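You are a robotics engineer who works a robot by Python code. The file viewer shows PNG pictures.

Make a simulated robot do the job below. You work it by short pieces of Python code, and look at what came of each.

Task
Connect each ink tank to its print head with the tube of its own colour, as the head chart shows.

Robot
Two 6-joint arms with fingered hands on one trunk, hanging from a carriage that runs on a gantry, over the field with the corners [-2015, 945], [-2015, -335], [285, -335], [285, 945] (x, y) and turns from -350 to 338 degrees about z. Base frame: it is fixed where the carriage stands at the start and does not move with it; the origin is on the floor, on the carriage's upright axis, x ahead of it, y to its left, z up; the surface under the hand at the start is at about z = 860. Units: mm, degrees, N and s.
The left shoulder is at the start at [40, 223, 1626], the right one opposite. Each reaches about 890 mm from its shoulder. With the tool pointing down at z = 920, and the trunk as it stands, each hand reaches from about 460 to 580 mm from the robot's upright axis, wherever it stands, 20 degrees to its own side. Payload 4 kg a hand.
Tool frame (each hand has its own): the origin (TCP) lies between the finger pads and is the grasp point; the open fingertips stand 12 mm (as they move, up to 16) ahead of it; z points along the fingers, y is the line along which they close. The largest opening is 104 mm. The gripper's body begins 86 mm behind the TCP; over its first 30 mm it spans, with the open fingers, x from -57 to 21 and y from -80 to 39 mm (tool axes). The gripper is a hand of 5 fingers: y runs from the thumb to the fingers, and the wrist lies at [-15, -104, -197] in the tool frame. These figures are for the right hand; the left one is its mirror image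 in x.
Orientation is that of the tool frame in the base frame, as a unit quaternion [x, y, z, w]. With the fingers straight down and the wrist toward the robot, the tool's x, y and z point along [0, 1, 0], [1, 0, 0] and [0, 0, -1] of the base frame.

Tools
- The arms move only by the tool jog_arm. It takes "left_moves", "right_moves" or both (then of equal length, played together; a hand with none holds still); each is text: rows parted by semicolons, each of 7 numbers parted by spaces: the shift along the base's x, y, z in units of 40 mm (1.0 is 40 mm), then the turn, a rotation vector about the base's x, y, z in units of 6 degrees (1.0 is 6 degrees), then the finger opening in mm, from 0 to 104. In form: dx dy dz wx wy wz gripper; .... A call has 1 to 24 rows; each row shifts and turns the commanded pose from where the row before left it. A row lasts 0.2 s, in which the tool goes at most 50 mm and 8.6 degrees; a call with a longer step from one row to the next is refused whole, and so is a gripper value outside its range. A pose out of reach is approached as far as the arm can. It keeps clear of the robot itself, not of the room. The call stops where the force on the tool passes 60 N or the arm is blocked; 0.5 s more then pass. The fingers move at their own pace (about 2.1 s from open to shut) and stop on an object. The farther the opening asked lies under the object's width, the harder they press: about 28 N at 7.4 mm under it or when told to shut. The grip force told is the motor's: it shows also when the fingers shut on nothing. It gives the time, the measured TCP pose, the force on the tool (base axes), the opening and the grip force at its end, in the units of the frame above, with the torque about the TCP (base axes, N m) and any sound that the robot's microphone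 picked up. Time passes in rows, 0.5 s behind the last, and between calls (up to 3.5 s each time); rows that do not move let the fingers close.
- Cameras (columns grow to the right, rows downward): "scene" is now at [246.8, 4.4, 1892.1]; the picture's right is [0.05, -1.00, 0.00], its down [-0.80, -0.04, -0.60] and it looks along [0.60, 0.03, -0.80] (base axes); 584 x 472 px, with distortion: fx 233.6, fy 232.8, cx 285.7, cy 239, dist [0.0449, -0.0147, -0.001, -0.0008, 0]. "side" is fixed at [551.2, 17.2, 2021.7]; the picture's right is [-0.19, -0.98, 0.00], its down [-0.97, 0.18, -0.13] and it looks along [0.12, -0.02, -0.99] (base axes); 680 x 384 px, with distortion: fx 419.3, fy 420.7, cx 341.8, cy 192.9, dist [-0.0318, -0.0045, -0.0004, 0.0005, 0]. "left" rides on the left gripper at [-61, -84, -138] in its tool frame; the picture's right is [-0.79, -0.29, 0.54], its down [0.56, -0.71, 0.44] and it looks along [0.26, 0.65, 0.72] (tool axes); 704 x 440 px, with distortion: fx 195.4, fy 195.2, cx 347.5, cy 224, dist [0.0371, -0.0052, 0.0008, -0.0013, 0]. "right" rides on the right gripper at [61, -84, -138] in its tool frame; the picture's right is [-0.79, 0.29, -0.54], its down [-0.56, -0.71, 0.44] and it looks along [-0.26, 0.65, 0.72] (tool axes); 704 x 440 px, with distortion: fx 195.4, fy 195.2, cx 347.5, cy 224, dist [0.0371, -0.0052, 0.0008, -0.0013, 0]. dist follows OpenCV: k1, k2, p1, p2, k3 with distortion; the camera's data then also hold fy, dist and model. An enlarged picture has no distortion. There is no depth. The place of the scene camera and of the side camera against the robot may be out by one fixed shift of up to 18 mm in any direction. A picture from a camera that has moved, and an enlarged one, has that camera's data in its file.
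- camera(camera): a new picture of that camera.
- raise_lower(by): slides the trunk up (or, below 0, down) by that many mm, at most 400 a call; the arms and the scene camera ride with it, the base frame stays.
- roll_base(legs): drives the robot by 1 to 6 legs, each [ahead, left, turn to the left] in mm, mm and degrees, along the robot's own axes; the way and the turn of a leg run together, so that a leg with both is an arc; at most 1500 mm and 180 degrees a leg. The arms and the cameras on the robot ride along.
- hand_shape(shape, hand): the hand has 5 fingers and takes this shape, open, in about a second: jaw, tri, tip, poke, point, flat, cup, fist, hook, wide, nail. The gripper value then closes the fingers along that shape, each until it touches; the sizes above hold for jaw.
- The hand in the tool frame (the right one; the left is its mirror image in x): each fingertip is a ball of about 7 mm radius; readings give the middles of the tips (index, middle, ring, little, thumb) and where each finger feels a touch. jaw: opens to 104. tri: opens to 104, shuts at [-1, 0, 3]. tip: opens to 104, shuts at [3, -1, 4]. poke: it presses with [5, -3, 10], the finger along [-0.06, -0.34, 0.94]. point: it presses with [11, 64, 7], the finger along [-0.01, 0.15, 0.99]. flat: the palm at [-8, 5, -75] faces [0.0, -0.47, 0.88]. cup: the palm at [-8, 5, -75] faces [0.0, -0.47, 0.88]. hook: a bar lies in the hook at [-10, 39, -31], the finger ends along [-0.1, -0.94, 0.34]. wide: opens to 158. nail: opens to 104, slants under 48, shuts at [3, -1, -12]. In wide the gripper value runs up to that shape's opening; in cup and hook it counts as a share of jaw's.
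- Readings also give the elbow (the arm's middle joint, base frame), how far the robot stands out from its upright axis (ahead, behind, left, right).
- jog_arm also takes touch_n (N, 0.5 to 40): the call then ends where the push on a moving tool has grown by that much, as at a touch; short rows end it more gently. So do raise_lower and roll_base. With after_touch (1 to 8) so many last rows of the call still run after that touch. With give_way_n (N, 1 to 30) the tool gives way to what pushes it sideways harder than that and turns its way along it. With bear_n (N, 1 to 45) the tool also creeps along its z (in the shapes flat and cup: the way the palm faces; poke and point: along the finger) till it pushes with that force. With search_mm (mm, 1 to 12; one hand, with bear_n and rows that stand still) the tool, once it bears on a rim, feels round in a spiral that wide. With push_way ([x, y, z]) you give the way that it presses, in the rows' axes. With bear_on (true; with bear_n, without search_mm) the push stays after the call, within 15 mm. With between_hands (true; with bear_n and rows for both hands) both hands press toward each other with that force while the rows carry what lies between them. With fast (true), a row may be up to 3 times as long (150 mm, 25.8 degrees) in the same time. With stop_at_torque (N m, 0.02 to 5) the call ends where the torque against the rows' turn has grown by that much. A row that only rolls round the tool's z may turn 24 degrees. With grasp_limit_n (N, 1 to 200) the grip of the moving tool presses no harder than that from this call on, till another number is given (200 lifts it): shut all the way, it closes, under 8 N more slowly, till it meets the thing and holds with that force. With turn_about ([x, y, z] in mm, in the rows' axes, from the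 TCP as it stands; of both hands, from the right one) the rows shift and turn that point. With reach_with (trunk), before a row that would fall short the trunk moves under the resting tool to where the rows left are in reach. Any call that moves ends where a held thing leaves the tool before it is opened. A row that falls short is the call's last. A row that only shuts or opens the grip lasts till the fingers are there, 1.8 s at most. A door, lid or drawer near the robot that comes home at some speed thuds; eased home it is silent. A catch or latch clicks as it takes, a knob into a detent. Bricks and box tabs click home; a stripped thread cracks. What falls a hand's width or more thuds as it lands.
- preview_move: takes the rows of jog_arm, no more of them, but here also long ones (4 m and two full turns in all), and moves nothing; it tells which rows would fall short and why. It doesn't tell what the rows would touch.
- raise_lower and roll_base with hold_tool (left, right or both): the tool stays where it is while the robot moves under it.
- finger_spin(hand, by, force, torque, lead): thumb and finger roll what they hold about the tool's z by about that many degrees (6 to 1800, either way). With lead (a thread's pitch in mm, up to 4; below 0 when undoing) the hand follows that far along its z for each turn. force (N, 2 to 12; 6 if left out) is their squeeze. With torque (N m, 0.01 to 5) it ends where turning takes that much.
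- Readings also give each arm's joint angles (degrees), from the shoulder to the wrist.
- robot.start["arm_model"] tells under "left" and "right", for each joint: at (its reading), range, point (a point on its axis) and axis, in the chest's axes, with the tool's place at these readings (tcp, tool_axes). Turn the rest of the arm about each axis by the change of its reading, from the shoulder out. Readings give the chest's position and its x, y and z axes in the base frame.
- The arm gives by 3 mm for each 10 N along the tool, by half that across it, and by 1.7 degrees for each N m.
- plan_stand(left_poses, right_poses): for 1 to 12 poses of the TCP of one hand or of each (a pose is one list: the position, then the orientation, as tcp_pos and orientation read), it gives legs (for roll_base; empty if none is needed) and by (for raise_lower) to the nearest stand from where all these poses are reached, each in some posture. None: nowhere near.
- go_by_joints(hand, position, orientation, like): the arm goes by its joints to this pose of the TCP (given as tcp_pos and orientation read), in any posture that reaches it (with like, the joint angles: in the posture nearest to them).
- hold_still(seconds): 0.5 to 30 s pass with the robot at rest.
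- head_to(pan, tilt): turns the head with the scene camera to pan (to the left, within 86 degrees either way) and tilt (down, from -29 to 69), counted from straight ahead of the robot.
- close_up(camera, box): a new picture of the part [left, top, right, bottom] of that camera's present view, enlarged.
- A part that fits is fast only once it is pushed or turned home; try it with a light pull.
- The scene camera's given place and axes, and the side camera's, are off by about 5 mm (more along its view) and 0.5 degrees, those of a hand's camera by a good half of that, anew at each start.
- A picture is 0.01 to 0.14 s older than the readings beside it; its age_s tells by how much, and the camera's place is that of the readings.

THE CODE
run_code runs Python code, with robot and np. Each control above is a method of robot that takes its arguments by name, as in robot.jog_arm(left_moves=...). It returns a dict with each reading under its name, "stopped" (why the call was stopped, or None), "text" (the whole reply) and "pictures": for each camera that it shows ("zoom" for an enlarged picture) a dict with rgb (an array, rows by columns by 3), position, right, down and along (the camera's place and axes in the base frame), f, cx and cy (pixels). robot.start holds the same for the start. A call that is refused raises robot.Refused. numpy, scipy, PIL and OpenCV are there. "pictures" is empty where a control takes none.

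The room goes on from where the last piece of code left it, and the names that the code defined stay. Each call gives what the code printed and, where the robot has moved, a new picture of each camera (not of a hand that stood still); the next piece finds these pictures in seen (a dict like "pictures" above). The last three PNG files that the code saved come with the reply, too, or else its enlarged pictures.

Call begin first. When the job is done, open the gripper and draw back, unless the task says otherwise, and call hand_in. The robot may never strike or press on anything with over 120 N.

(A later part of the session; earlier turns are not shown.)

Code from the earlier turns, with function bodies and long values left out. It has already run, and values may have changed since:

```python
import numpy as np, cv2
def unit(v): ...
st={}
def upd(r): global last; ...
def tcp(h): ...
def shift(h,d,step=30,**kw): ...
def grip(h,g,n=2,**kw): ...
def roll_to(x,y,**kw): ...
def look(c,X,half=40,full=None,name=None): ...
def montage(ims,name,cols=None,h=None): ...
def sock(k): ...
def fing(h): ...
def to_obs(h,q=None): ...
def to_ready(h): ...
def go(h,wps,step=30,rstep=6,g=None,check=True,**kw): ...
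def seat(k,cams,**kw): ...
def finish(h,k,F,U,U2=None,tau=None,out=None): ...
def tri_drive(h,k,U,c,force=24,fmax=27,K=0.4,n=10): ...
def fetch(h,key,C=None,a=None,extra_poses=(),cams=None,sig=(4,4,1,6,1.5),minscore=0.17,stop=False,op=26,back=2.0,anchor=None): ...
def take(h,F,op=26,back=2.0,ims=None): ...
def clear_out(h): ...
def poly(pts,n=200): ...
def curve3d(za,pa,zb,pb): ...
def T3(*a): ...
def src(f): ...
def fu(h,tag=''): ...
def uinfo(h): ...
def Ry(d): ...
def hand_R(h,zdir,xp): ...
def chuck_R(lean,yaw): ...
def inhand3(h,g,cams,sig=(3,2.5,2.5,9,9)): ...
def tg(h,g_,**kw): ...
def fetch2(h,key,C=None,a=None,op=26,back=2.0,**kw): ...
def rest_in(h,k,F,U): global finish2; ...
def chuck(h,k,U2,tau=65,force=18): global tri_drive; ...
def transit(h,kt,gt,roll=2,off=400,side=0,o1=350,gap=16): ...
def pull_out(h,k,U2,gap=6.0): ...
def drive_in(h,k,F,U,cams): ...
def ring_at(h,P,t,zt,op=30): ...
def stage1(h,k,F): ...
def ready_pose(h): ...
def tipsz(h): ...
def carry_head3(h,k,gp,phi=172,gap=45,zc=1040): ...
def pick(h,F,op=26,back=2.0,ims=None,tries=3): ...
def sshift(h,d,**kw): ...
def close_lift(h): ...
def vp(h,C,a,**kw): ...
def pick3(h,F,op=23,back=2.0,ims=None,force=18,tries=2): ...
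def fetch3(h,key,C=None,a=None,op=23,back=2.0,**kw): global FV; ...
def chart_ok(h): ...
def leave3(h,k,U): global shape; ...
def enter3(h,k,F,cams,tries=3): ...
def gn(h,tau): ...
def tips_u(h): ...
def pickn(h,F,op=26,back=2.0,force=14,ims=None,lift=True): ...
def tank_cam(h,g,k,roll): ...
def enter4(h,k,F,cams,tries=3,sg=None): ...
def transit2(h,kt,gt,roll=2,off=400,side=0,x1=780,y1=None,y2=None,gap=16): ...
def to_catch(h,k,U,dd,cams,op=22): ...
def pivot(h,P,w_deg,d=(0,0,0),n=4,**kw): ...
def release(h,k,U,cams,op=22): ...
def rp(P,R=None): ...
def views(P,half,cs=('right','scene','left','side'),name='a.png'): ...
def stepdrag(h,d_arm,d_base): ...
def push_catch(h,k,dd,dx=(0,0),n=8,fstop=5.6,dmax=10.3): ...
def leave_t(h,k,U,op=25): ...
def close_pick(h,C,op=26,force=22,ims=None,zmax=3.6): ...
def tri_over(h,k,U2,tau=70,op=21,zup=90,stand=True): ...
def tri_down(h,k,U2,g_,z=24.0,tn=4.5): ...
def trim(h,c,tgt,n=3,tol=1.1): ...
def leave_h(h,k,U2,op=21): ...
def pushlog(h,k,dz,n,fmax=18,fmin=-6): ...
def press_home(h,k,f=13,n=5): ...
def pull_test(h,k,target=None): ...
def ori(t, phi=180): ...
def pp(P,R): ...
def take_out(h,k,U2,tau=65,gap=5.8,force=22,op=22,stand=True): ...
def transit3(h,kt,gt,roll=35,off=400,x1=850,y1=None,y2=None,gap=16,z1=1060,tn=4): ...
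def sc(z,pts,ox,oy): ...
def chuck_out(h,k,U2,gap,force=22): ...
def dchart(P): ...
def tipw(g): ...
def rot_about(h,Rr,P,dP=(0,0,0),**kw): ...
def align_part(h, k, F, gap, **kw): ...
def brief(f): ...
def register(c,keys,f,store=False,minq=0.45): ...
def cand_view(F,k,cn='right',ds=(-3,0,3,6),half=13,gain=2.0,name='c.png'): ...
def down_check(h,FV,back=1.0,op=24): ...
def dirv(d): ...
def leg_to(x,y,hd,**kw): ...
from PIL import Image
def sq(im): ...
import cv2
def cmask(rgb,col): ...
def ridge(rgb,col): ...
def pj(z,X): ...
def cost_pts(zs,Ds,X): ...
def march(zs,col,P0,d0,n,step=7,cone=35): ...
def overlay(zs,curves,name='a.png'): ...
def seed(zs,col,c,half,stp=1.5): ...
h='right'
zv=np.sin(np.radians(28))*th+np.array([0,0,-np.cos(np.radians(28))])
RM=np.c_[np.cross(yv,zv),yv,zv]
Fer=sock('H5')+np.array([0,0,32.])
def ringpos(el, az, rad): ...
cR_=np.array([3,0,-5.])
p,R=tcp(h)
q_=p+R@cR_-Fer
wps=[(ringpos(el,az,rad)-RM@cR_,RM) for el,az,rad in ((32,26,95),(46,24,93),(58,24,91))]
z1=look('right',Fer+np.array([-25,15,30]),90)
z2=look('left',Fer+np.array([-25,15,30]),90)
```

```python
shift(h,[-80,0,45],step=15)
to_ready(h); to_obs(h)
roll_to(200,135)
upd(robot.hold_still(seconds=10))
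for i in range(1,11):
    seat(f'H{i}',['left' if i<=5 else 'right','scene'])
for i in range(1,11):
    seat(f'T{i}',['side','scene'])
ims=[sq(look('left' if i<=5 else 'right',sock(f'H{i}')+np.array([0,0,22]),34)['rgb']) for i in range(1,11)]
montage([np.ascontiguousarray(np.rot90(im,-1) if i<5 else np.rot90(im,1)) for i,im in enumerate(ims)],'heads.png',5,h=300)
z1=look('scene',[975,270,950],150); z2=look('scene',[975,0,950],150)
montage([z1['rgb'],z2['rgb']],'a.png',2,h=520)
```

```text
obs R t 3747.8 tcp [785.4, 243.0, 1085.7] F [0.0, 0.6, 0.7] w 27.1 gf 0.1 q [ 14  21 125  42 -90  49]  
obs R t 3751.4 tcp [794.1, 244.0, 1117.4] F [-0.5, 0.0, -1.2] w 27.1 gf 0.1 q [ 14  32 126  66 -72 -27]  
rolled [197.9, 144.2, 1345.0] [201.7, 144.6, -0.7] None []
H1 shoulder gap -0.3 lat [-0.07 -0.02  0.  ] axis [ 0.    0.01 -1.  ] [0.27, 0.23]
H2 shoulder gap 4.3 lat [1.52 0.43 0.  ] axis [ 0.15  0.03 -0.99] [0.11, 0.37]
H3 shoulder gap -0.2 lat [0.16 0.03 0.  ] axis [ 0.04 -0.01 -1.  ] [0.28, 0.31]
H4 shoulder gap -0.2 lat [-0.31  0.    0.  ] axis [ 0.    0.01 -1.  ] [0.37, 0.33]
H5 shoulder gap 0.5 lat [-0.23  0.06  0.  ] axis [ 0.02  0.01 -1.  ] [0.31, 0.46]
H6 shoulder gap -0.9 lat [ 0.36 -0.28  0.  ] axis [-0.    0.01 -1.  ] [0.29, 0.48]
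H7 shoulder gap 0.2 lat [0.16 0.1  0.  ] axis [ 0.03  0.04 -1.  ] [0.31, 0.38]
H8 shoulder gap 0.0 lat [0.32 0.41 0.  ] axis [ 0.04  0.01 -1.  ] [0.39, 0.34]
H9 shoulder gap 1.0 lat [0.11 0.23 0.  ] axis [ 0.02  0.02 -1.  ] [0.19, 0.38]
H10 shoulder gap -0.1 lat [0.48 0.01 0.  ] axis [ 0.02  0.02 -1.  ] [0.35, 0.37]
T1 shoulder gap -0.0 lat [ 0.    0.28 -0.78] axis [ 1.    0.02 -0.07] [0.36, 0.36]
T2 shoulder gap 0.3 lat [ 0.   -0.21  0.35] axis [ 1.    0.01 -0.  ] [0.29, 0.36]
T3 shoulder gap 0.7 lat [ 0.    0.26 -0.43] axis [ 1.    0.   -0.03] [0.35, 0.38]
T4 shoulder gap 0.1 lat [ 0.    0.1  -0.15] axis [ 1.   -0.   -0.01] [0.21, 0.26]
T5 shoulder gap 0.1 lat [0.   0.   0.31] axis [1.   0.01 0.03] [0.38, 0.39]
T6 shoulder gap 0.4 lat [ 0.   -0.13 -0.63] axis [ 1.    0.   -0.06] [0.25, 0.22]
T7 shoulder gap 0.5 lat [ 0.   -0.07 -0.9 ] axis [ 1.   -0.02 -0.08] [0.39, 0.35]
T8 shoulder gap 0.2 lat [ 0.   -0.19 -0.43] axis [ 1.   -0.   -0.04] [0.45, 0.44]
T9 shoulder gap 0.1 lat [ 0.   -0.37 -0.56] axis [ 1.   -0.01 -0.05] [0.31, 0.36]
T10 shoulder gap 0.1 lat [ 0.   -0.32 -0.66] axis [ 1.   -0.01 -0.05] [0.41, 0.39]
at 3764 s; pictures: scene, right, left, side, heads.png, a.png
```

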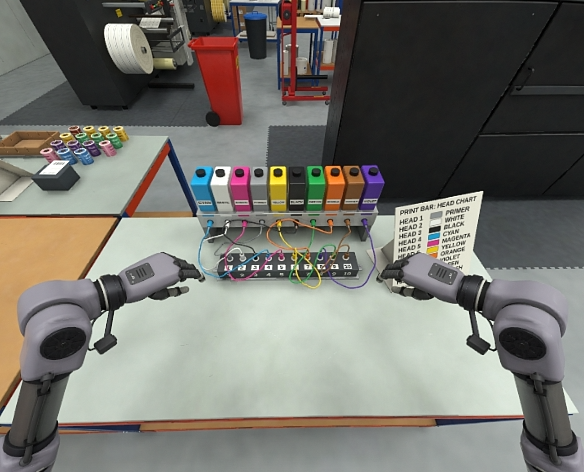

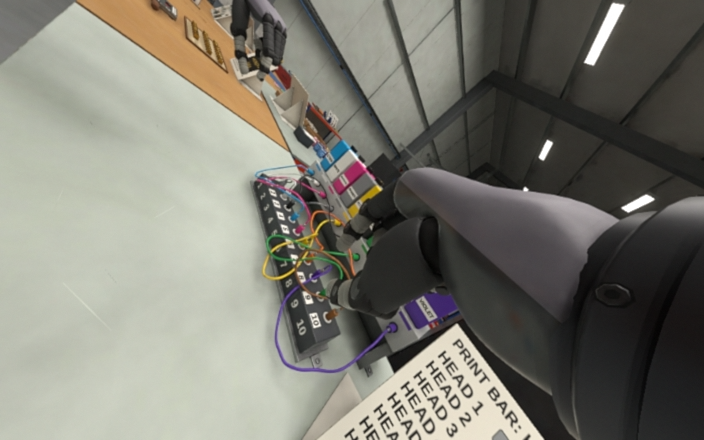

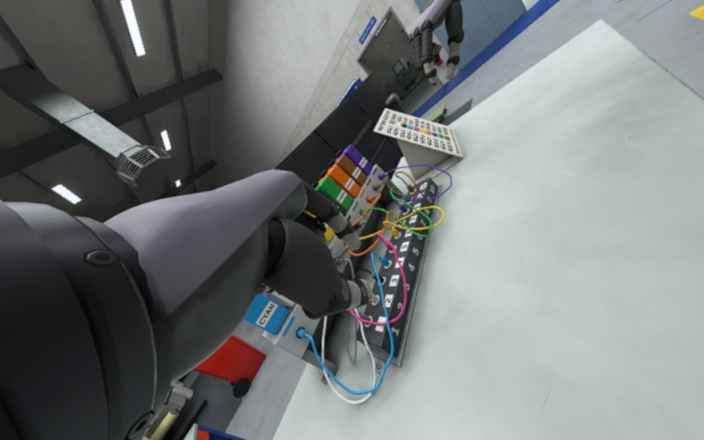

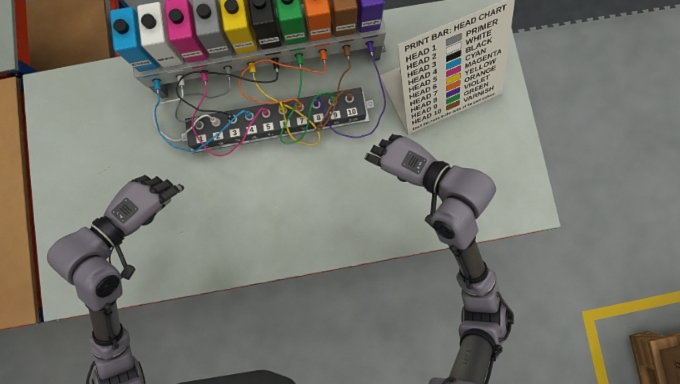

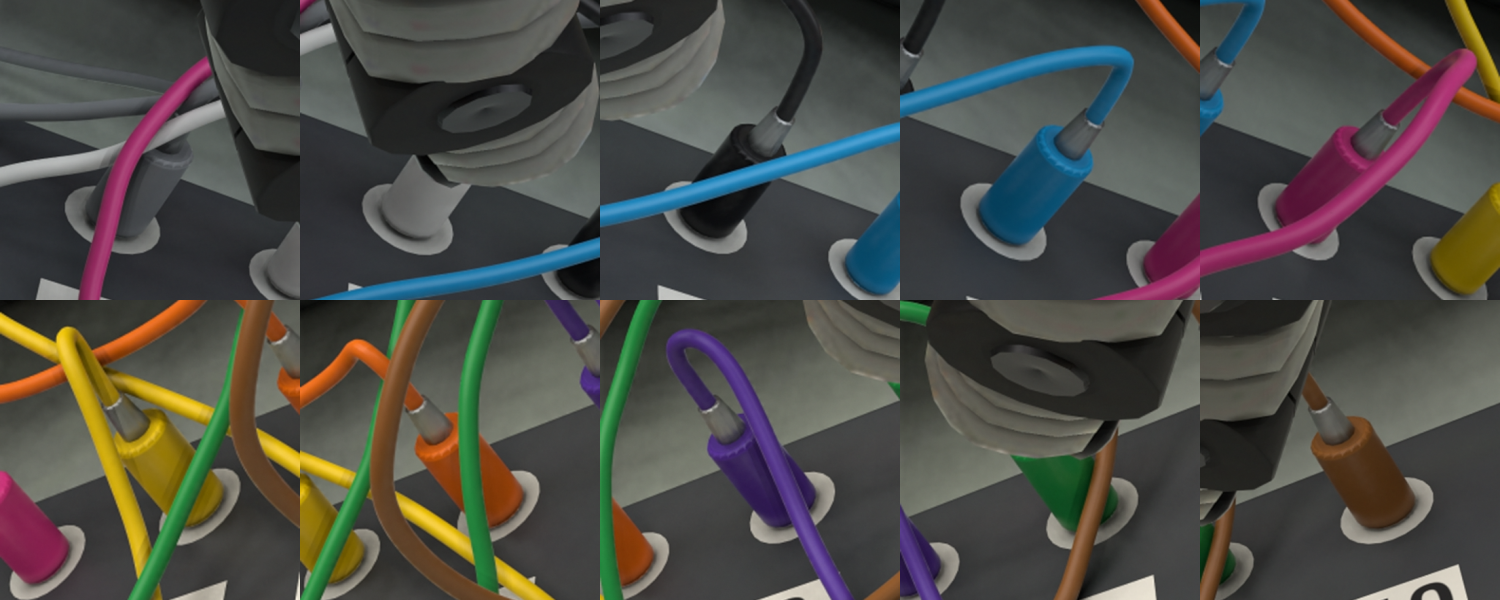

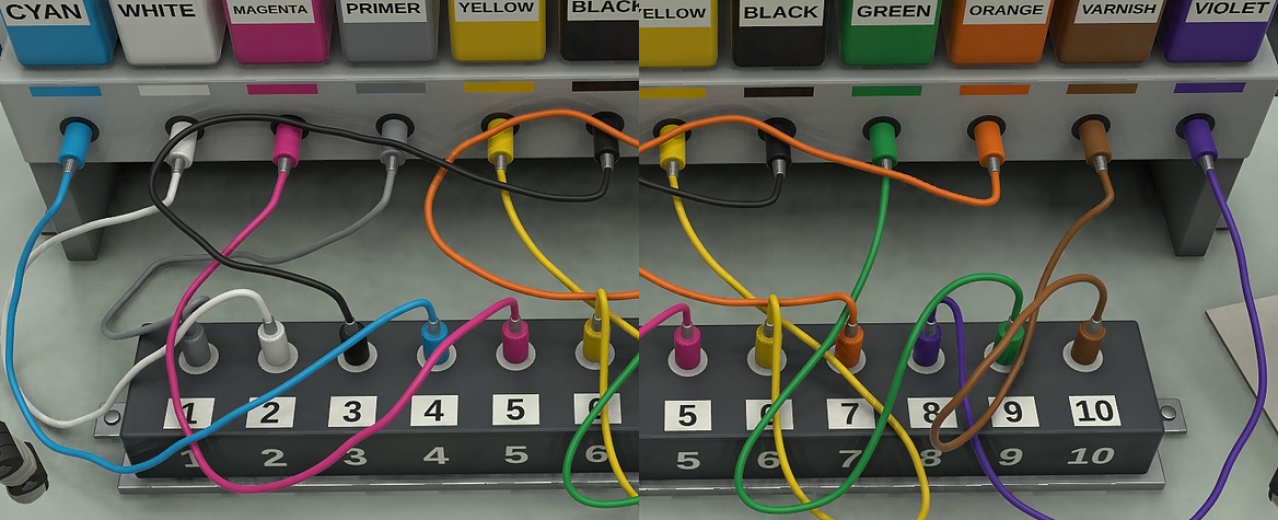

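```python
roll_to(255,135)
for k,c in (('H2','left'),('H2','right'),('H9','right'),('H9','left'),('H5','left'),('H5','right'),('H1','left')):
    seat(k,[c,'scene'])
ims=[np.rot90(sq(look('left',sock(k)+np.array([0,0,14]),26)['rgb']),-1) for k in ('H1','H2','H3','H5')]+[np.rot90(sq(look('right',sock(k)+np.array([0,0,14]),26)['rgb']),1) for k in ('H2','H5','H9','H10')]
montage([np.ascontiguousarray(i) for i in ims],'heads.png',4,h=340)
zc=look('scene',[890,-330,1000],190); Image.fromarray(zc['rgb']).save('chart.png')
```

```text
rolled [254.4, 134.5, 1345.5] [255.7, 133.1, -1.2] None []
H2 shoulder gap 0.5 lat [ 1.61 -0.26  0.  ] axis [ 0.07 -0.03 -1.  ] [0.29, 0.28]
H2 shoulder gap 1.4 lat [0.91 0.54 0.  ] axis [ 0.07  0.02 -1.  ] [0.16, 0.33]
H9 shoulder gap 0.4 lat [0.27 0.12 0.  ] axis [ 0.03  0.01 -1.  ] [0.36, 0.37]
H9 shoulder gap 0.2 lat [ 0.64 -0.28  0.  ] axis [ 0.02  0.01 -1.  ] [0.25, 0.37]
H5 shoulder gap 0.3 lat [-0.42  0.11  0.  ] axis [-0.01  0.01 -1.  ] [0.42, 0.44]
H5 shoulder gap -0.0 lat [-0.28 -0.23  0.  ] axis [-0.01 -0.01 -1.  ] [0.44, 0.45]
H1 shoulder gap -0.3 lat [-0.06 -0.12  0.  ] axis [ 0.01  0.01 -1.  ] [0.29, 0.22]
at 3765 s; pictures: scene, right, left, side, heads.png, chart.png
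```

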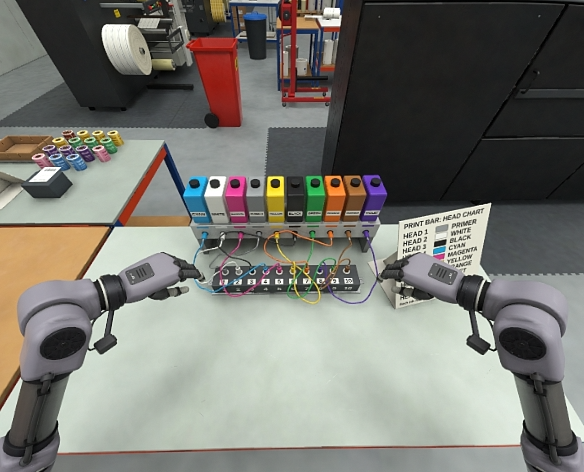

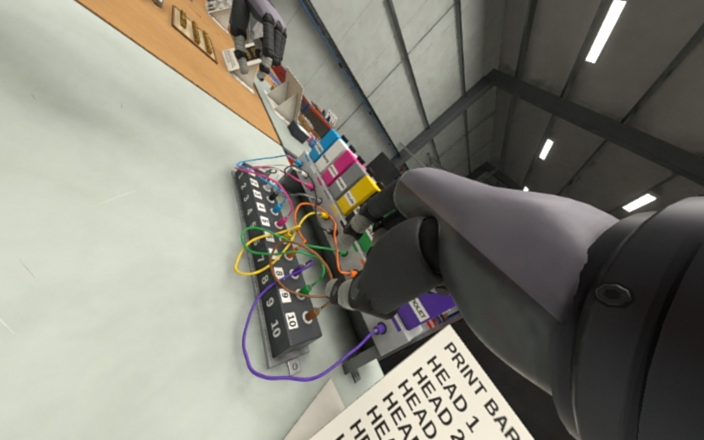

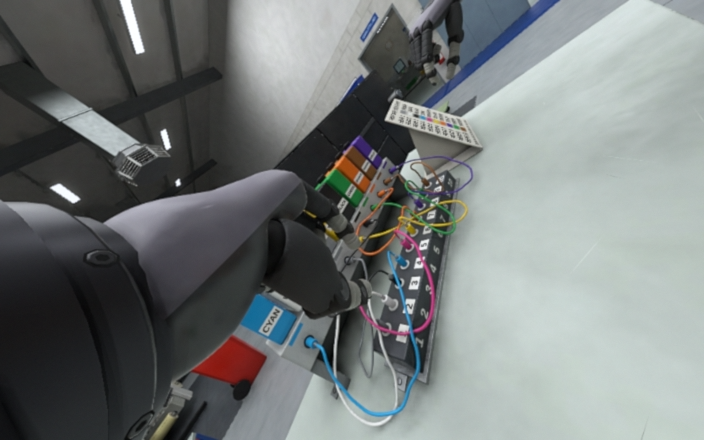

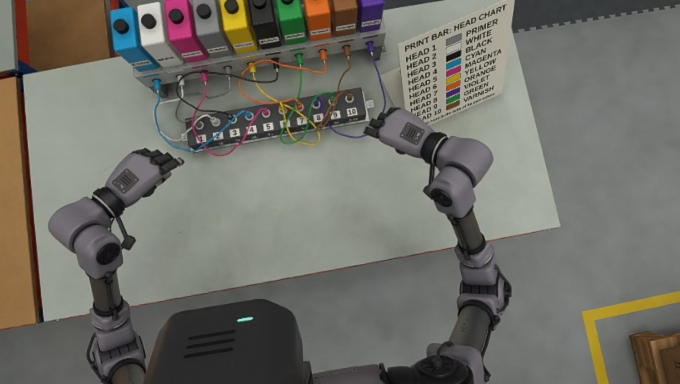

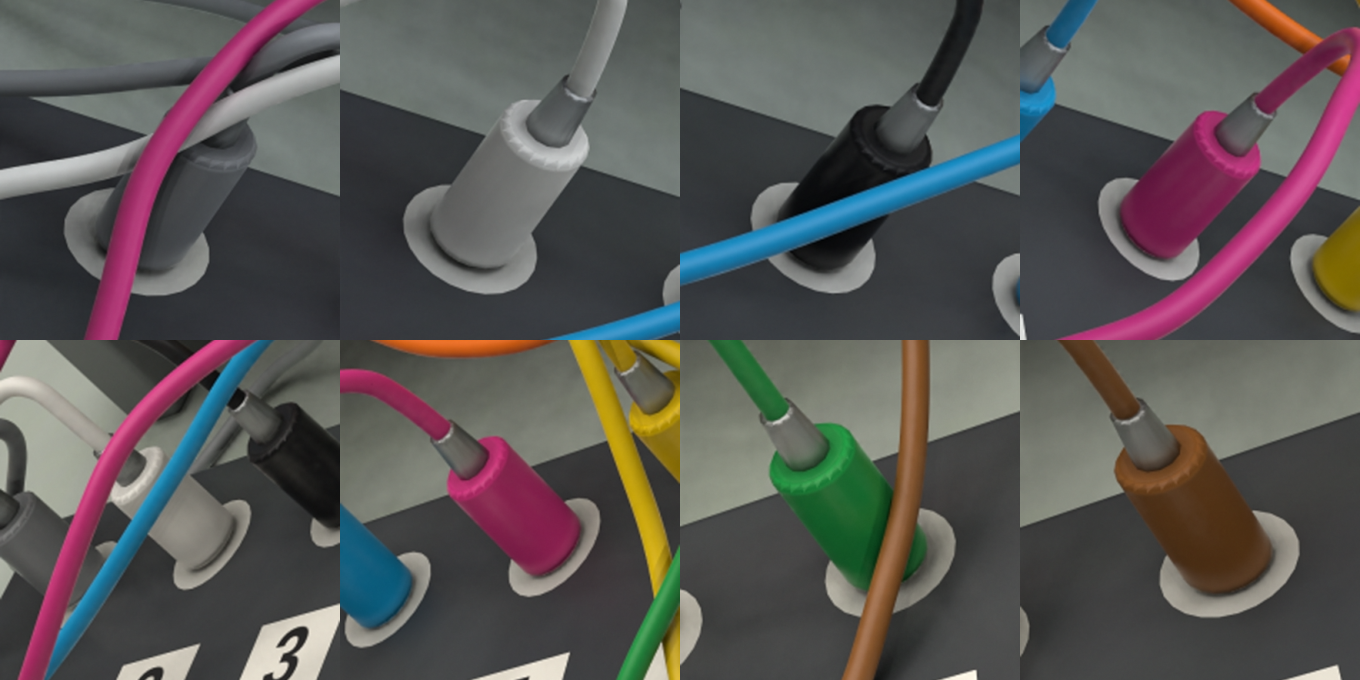

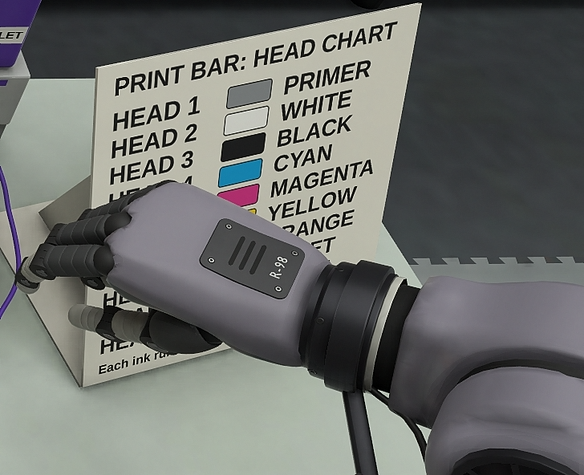

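```python
def rect(c,k):
    O=sock(k); z=look(c,O+np.array([0,0,14]),30)
    v=np.array(z['position'])-O; v[2]=0; v=unit(v); e1=np.cross([0,0,1.],v)
    s=10; us=np.arange(-16,16,1/s); ws=np.arange(42,-10,-1/s)
    U_,W_=np.meshgrid(us,ws); X=O+U_[...,None]*e1+W_[...,None]*np.array([0,0,1.])
    uv,_=pj(z,X.reshape(-1,3)); im=cv2.remap(z['rgb'],uv[:,0].reshape(U_.shape).astype(np.float32),uv[:,1].reshape(U_.shape).astype(np.float32),cv2.INTER_CUBIC)
    im=np.clip(im.astype(float)*1.25,0,255).astype(np.uint8)
    for w in (0,24,32): im[int((42-w)*s),::4]=(255,0,0)
    im[::4,int(16*s)]=(255,0,0)
    cv2.putText(im,k,(5,25),cv2.FONT_HERSHEY_SIMPLEX,0.8,(255,255,0),2)
    return im
montage([rect('left',k) for k in ('H2','H3','H4','H5')],'a.png',4,h=520)
montage([rect('scene',k) for k in ('H2','H3','H4','H5')],'b.png',4,h=520)
```

```text
at 3765 s; pictures: a.png, b.png
```

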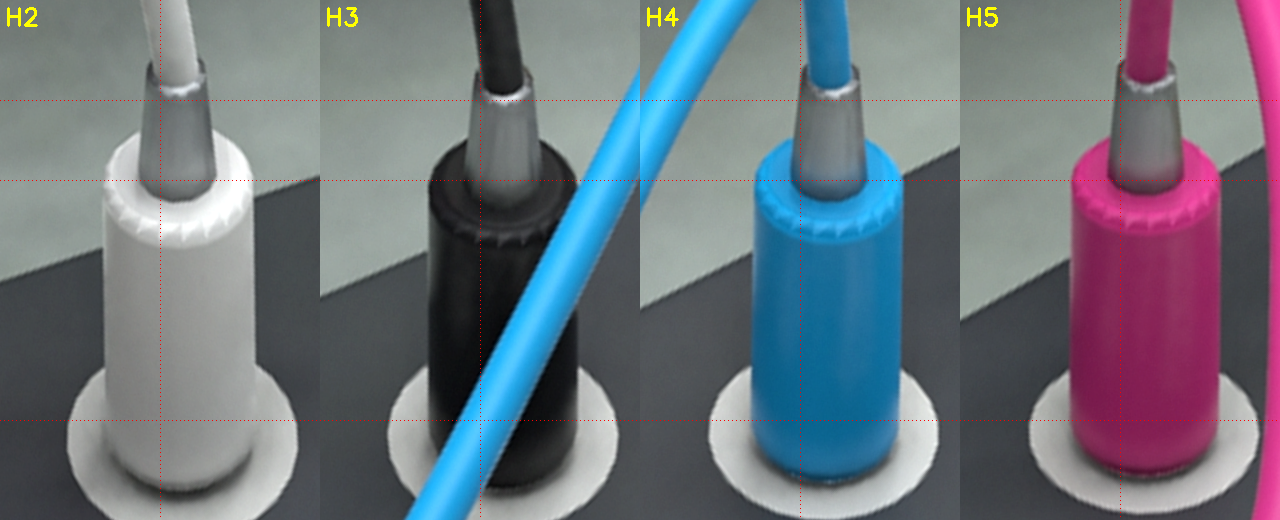

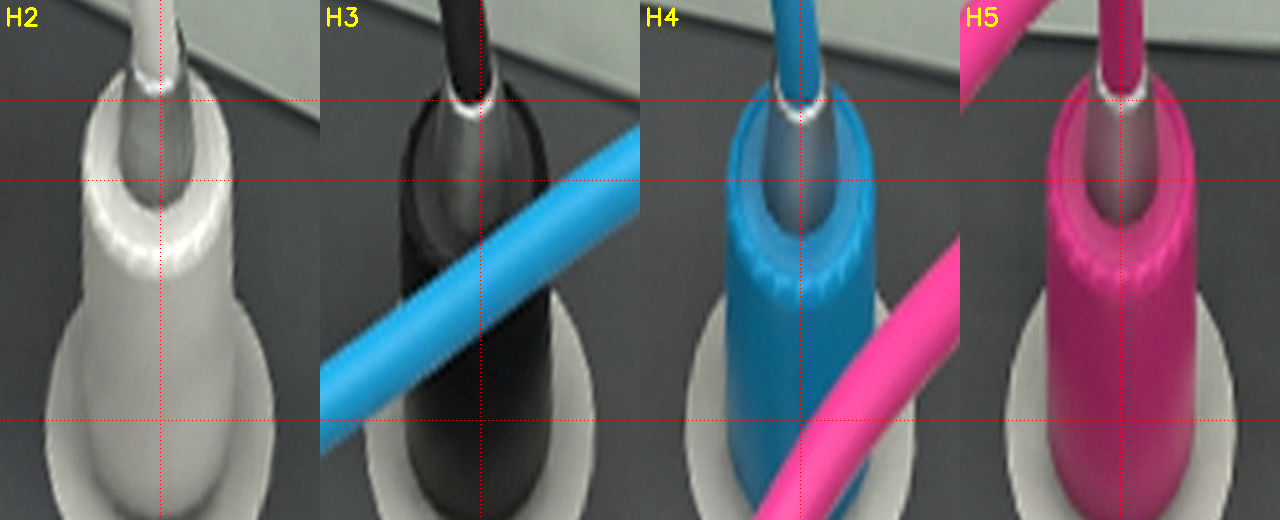

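```python
roll_to(20,135)
for hh in ('left','right'):
    upd(robot.hand_shape(shape='jaw',hand=hh))
r=upd(robot.jog_arm(left_moves='0 0 0 0 0 0 90;0 0 0 0 0 0 90',right_moves='0 0 0 0 0 0 90;0 0 0 0 0 0 90',grasp_limit_n=200))
upd(robot.hold_still(seconds=3))
print(tcp('left')[0],tcp('right')[0],st['left_grip_width'],st['right_grip_width'],st['left_force'],st['right_force'])
z=robot.close_up(camera='side',box=[100,0,530,190])['pictures']['zoom']; Image.fromarray(z['rgb']).save('s1.png')
z=robot.close_up(camera='side',box=[390,0,530,140])['pictures']['zoom']; Image.fromarray(z['rgb']).save('s2.png')
z=look('scene',[985,135,960],330); Image.fromarray(z['rgb']).save('s3.png')
```

```text
rolled [22.5, 134.9, 1344.7] [19.9, 136.3, -0.3] None []
[ 544.6  358.1 1117. ] [ 540.1  -97.4 1118.4] 90.2 89.2 [0.9, -1.6, 0.0] [0.7, -0.4, 0.8]
at 3775 s; pictures: scene, right, left, side, s1.png, s2.png, s3.png
```

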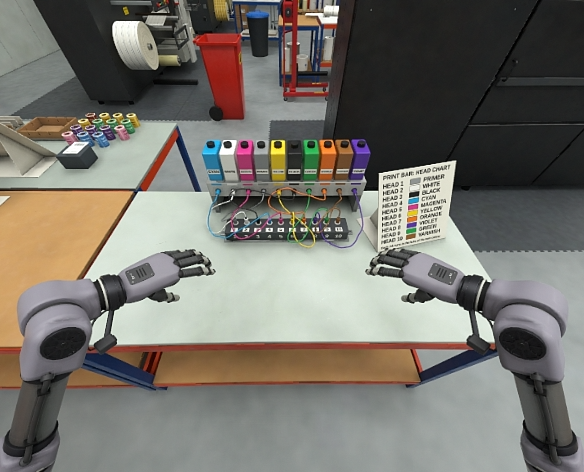

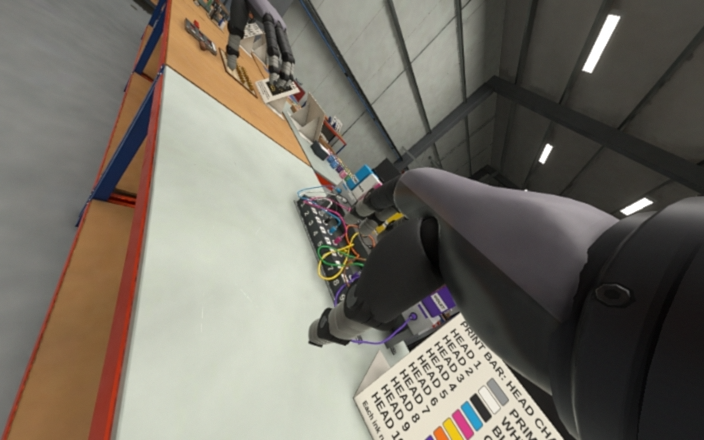

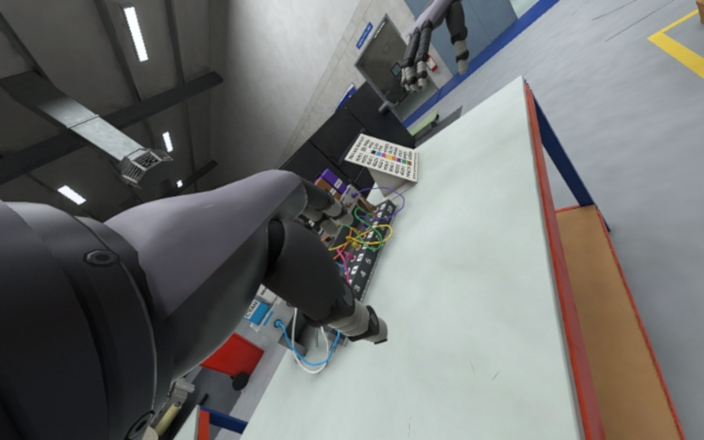

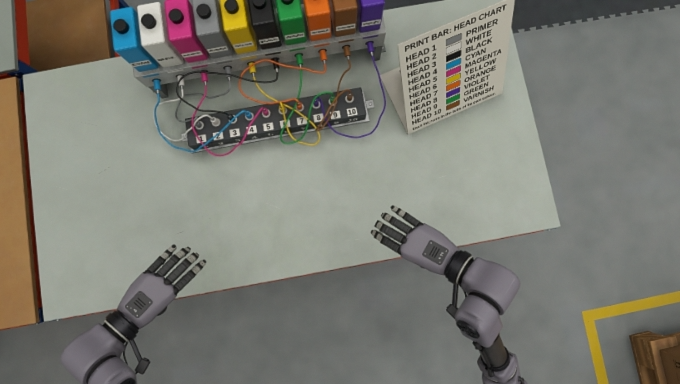

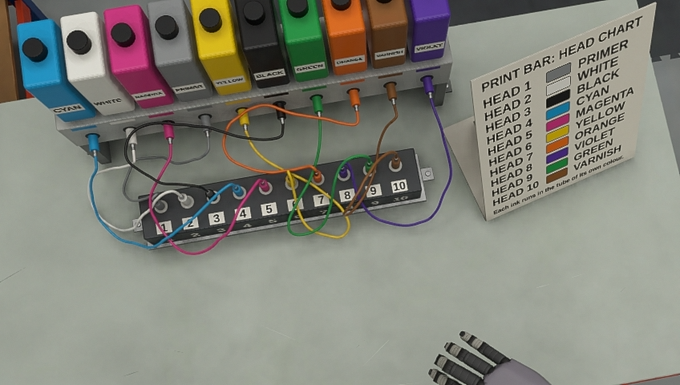

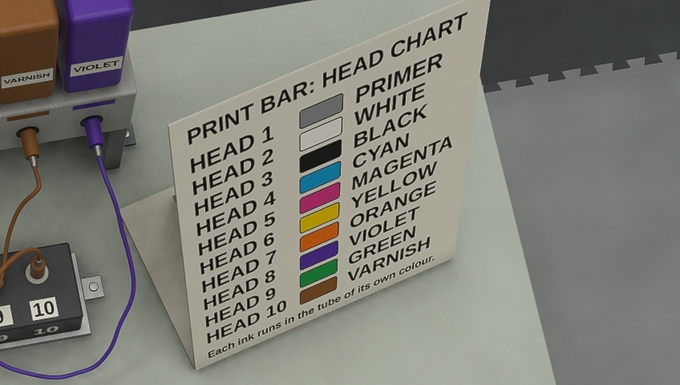

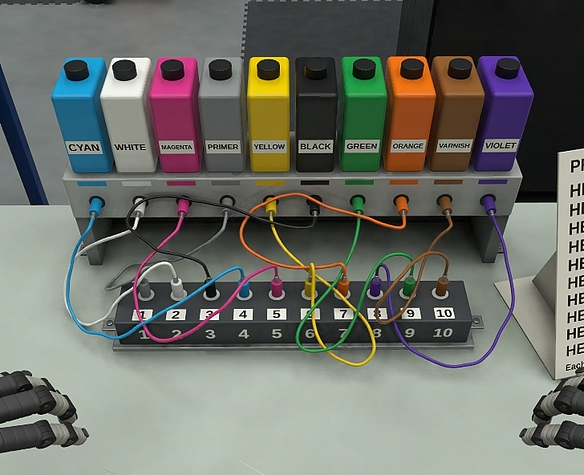

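Request:
hand_in()

```text
Handed in.
```

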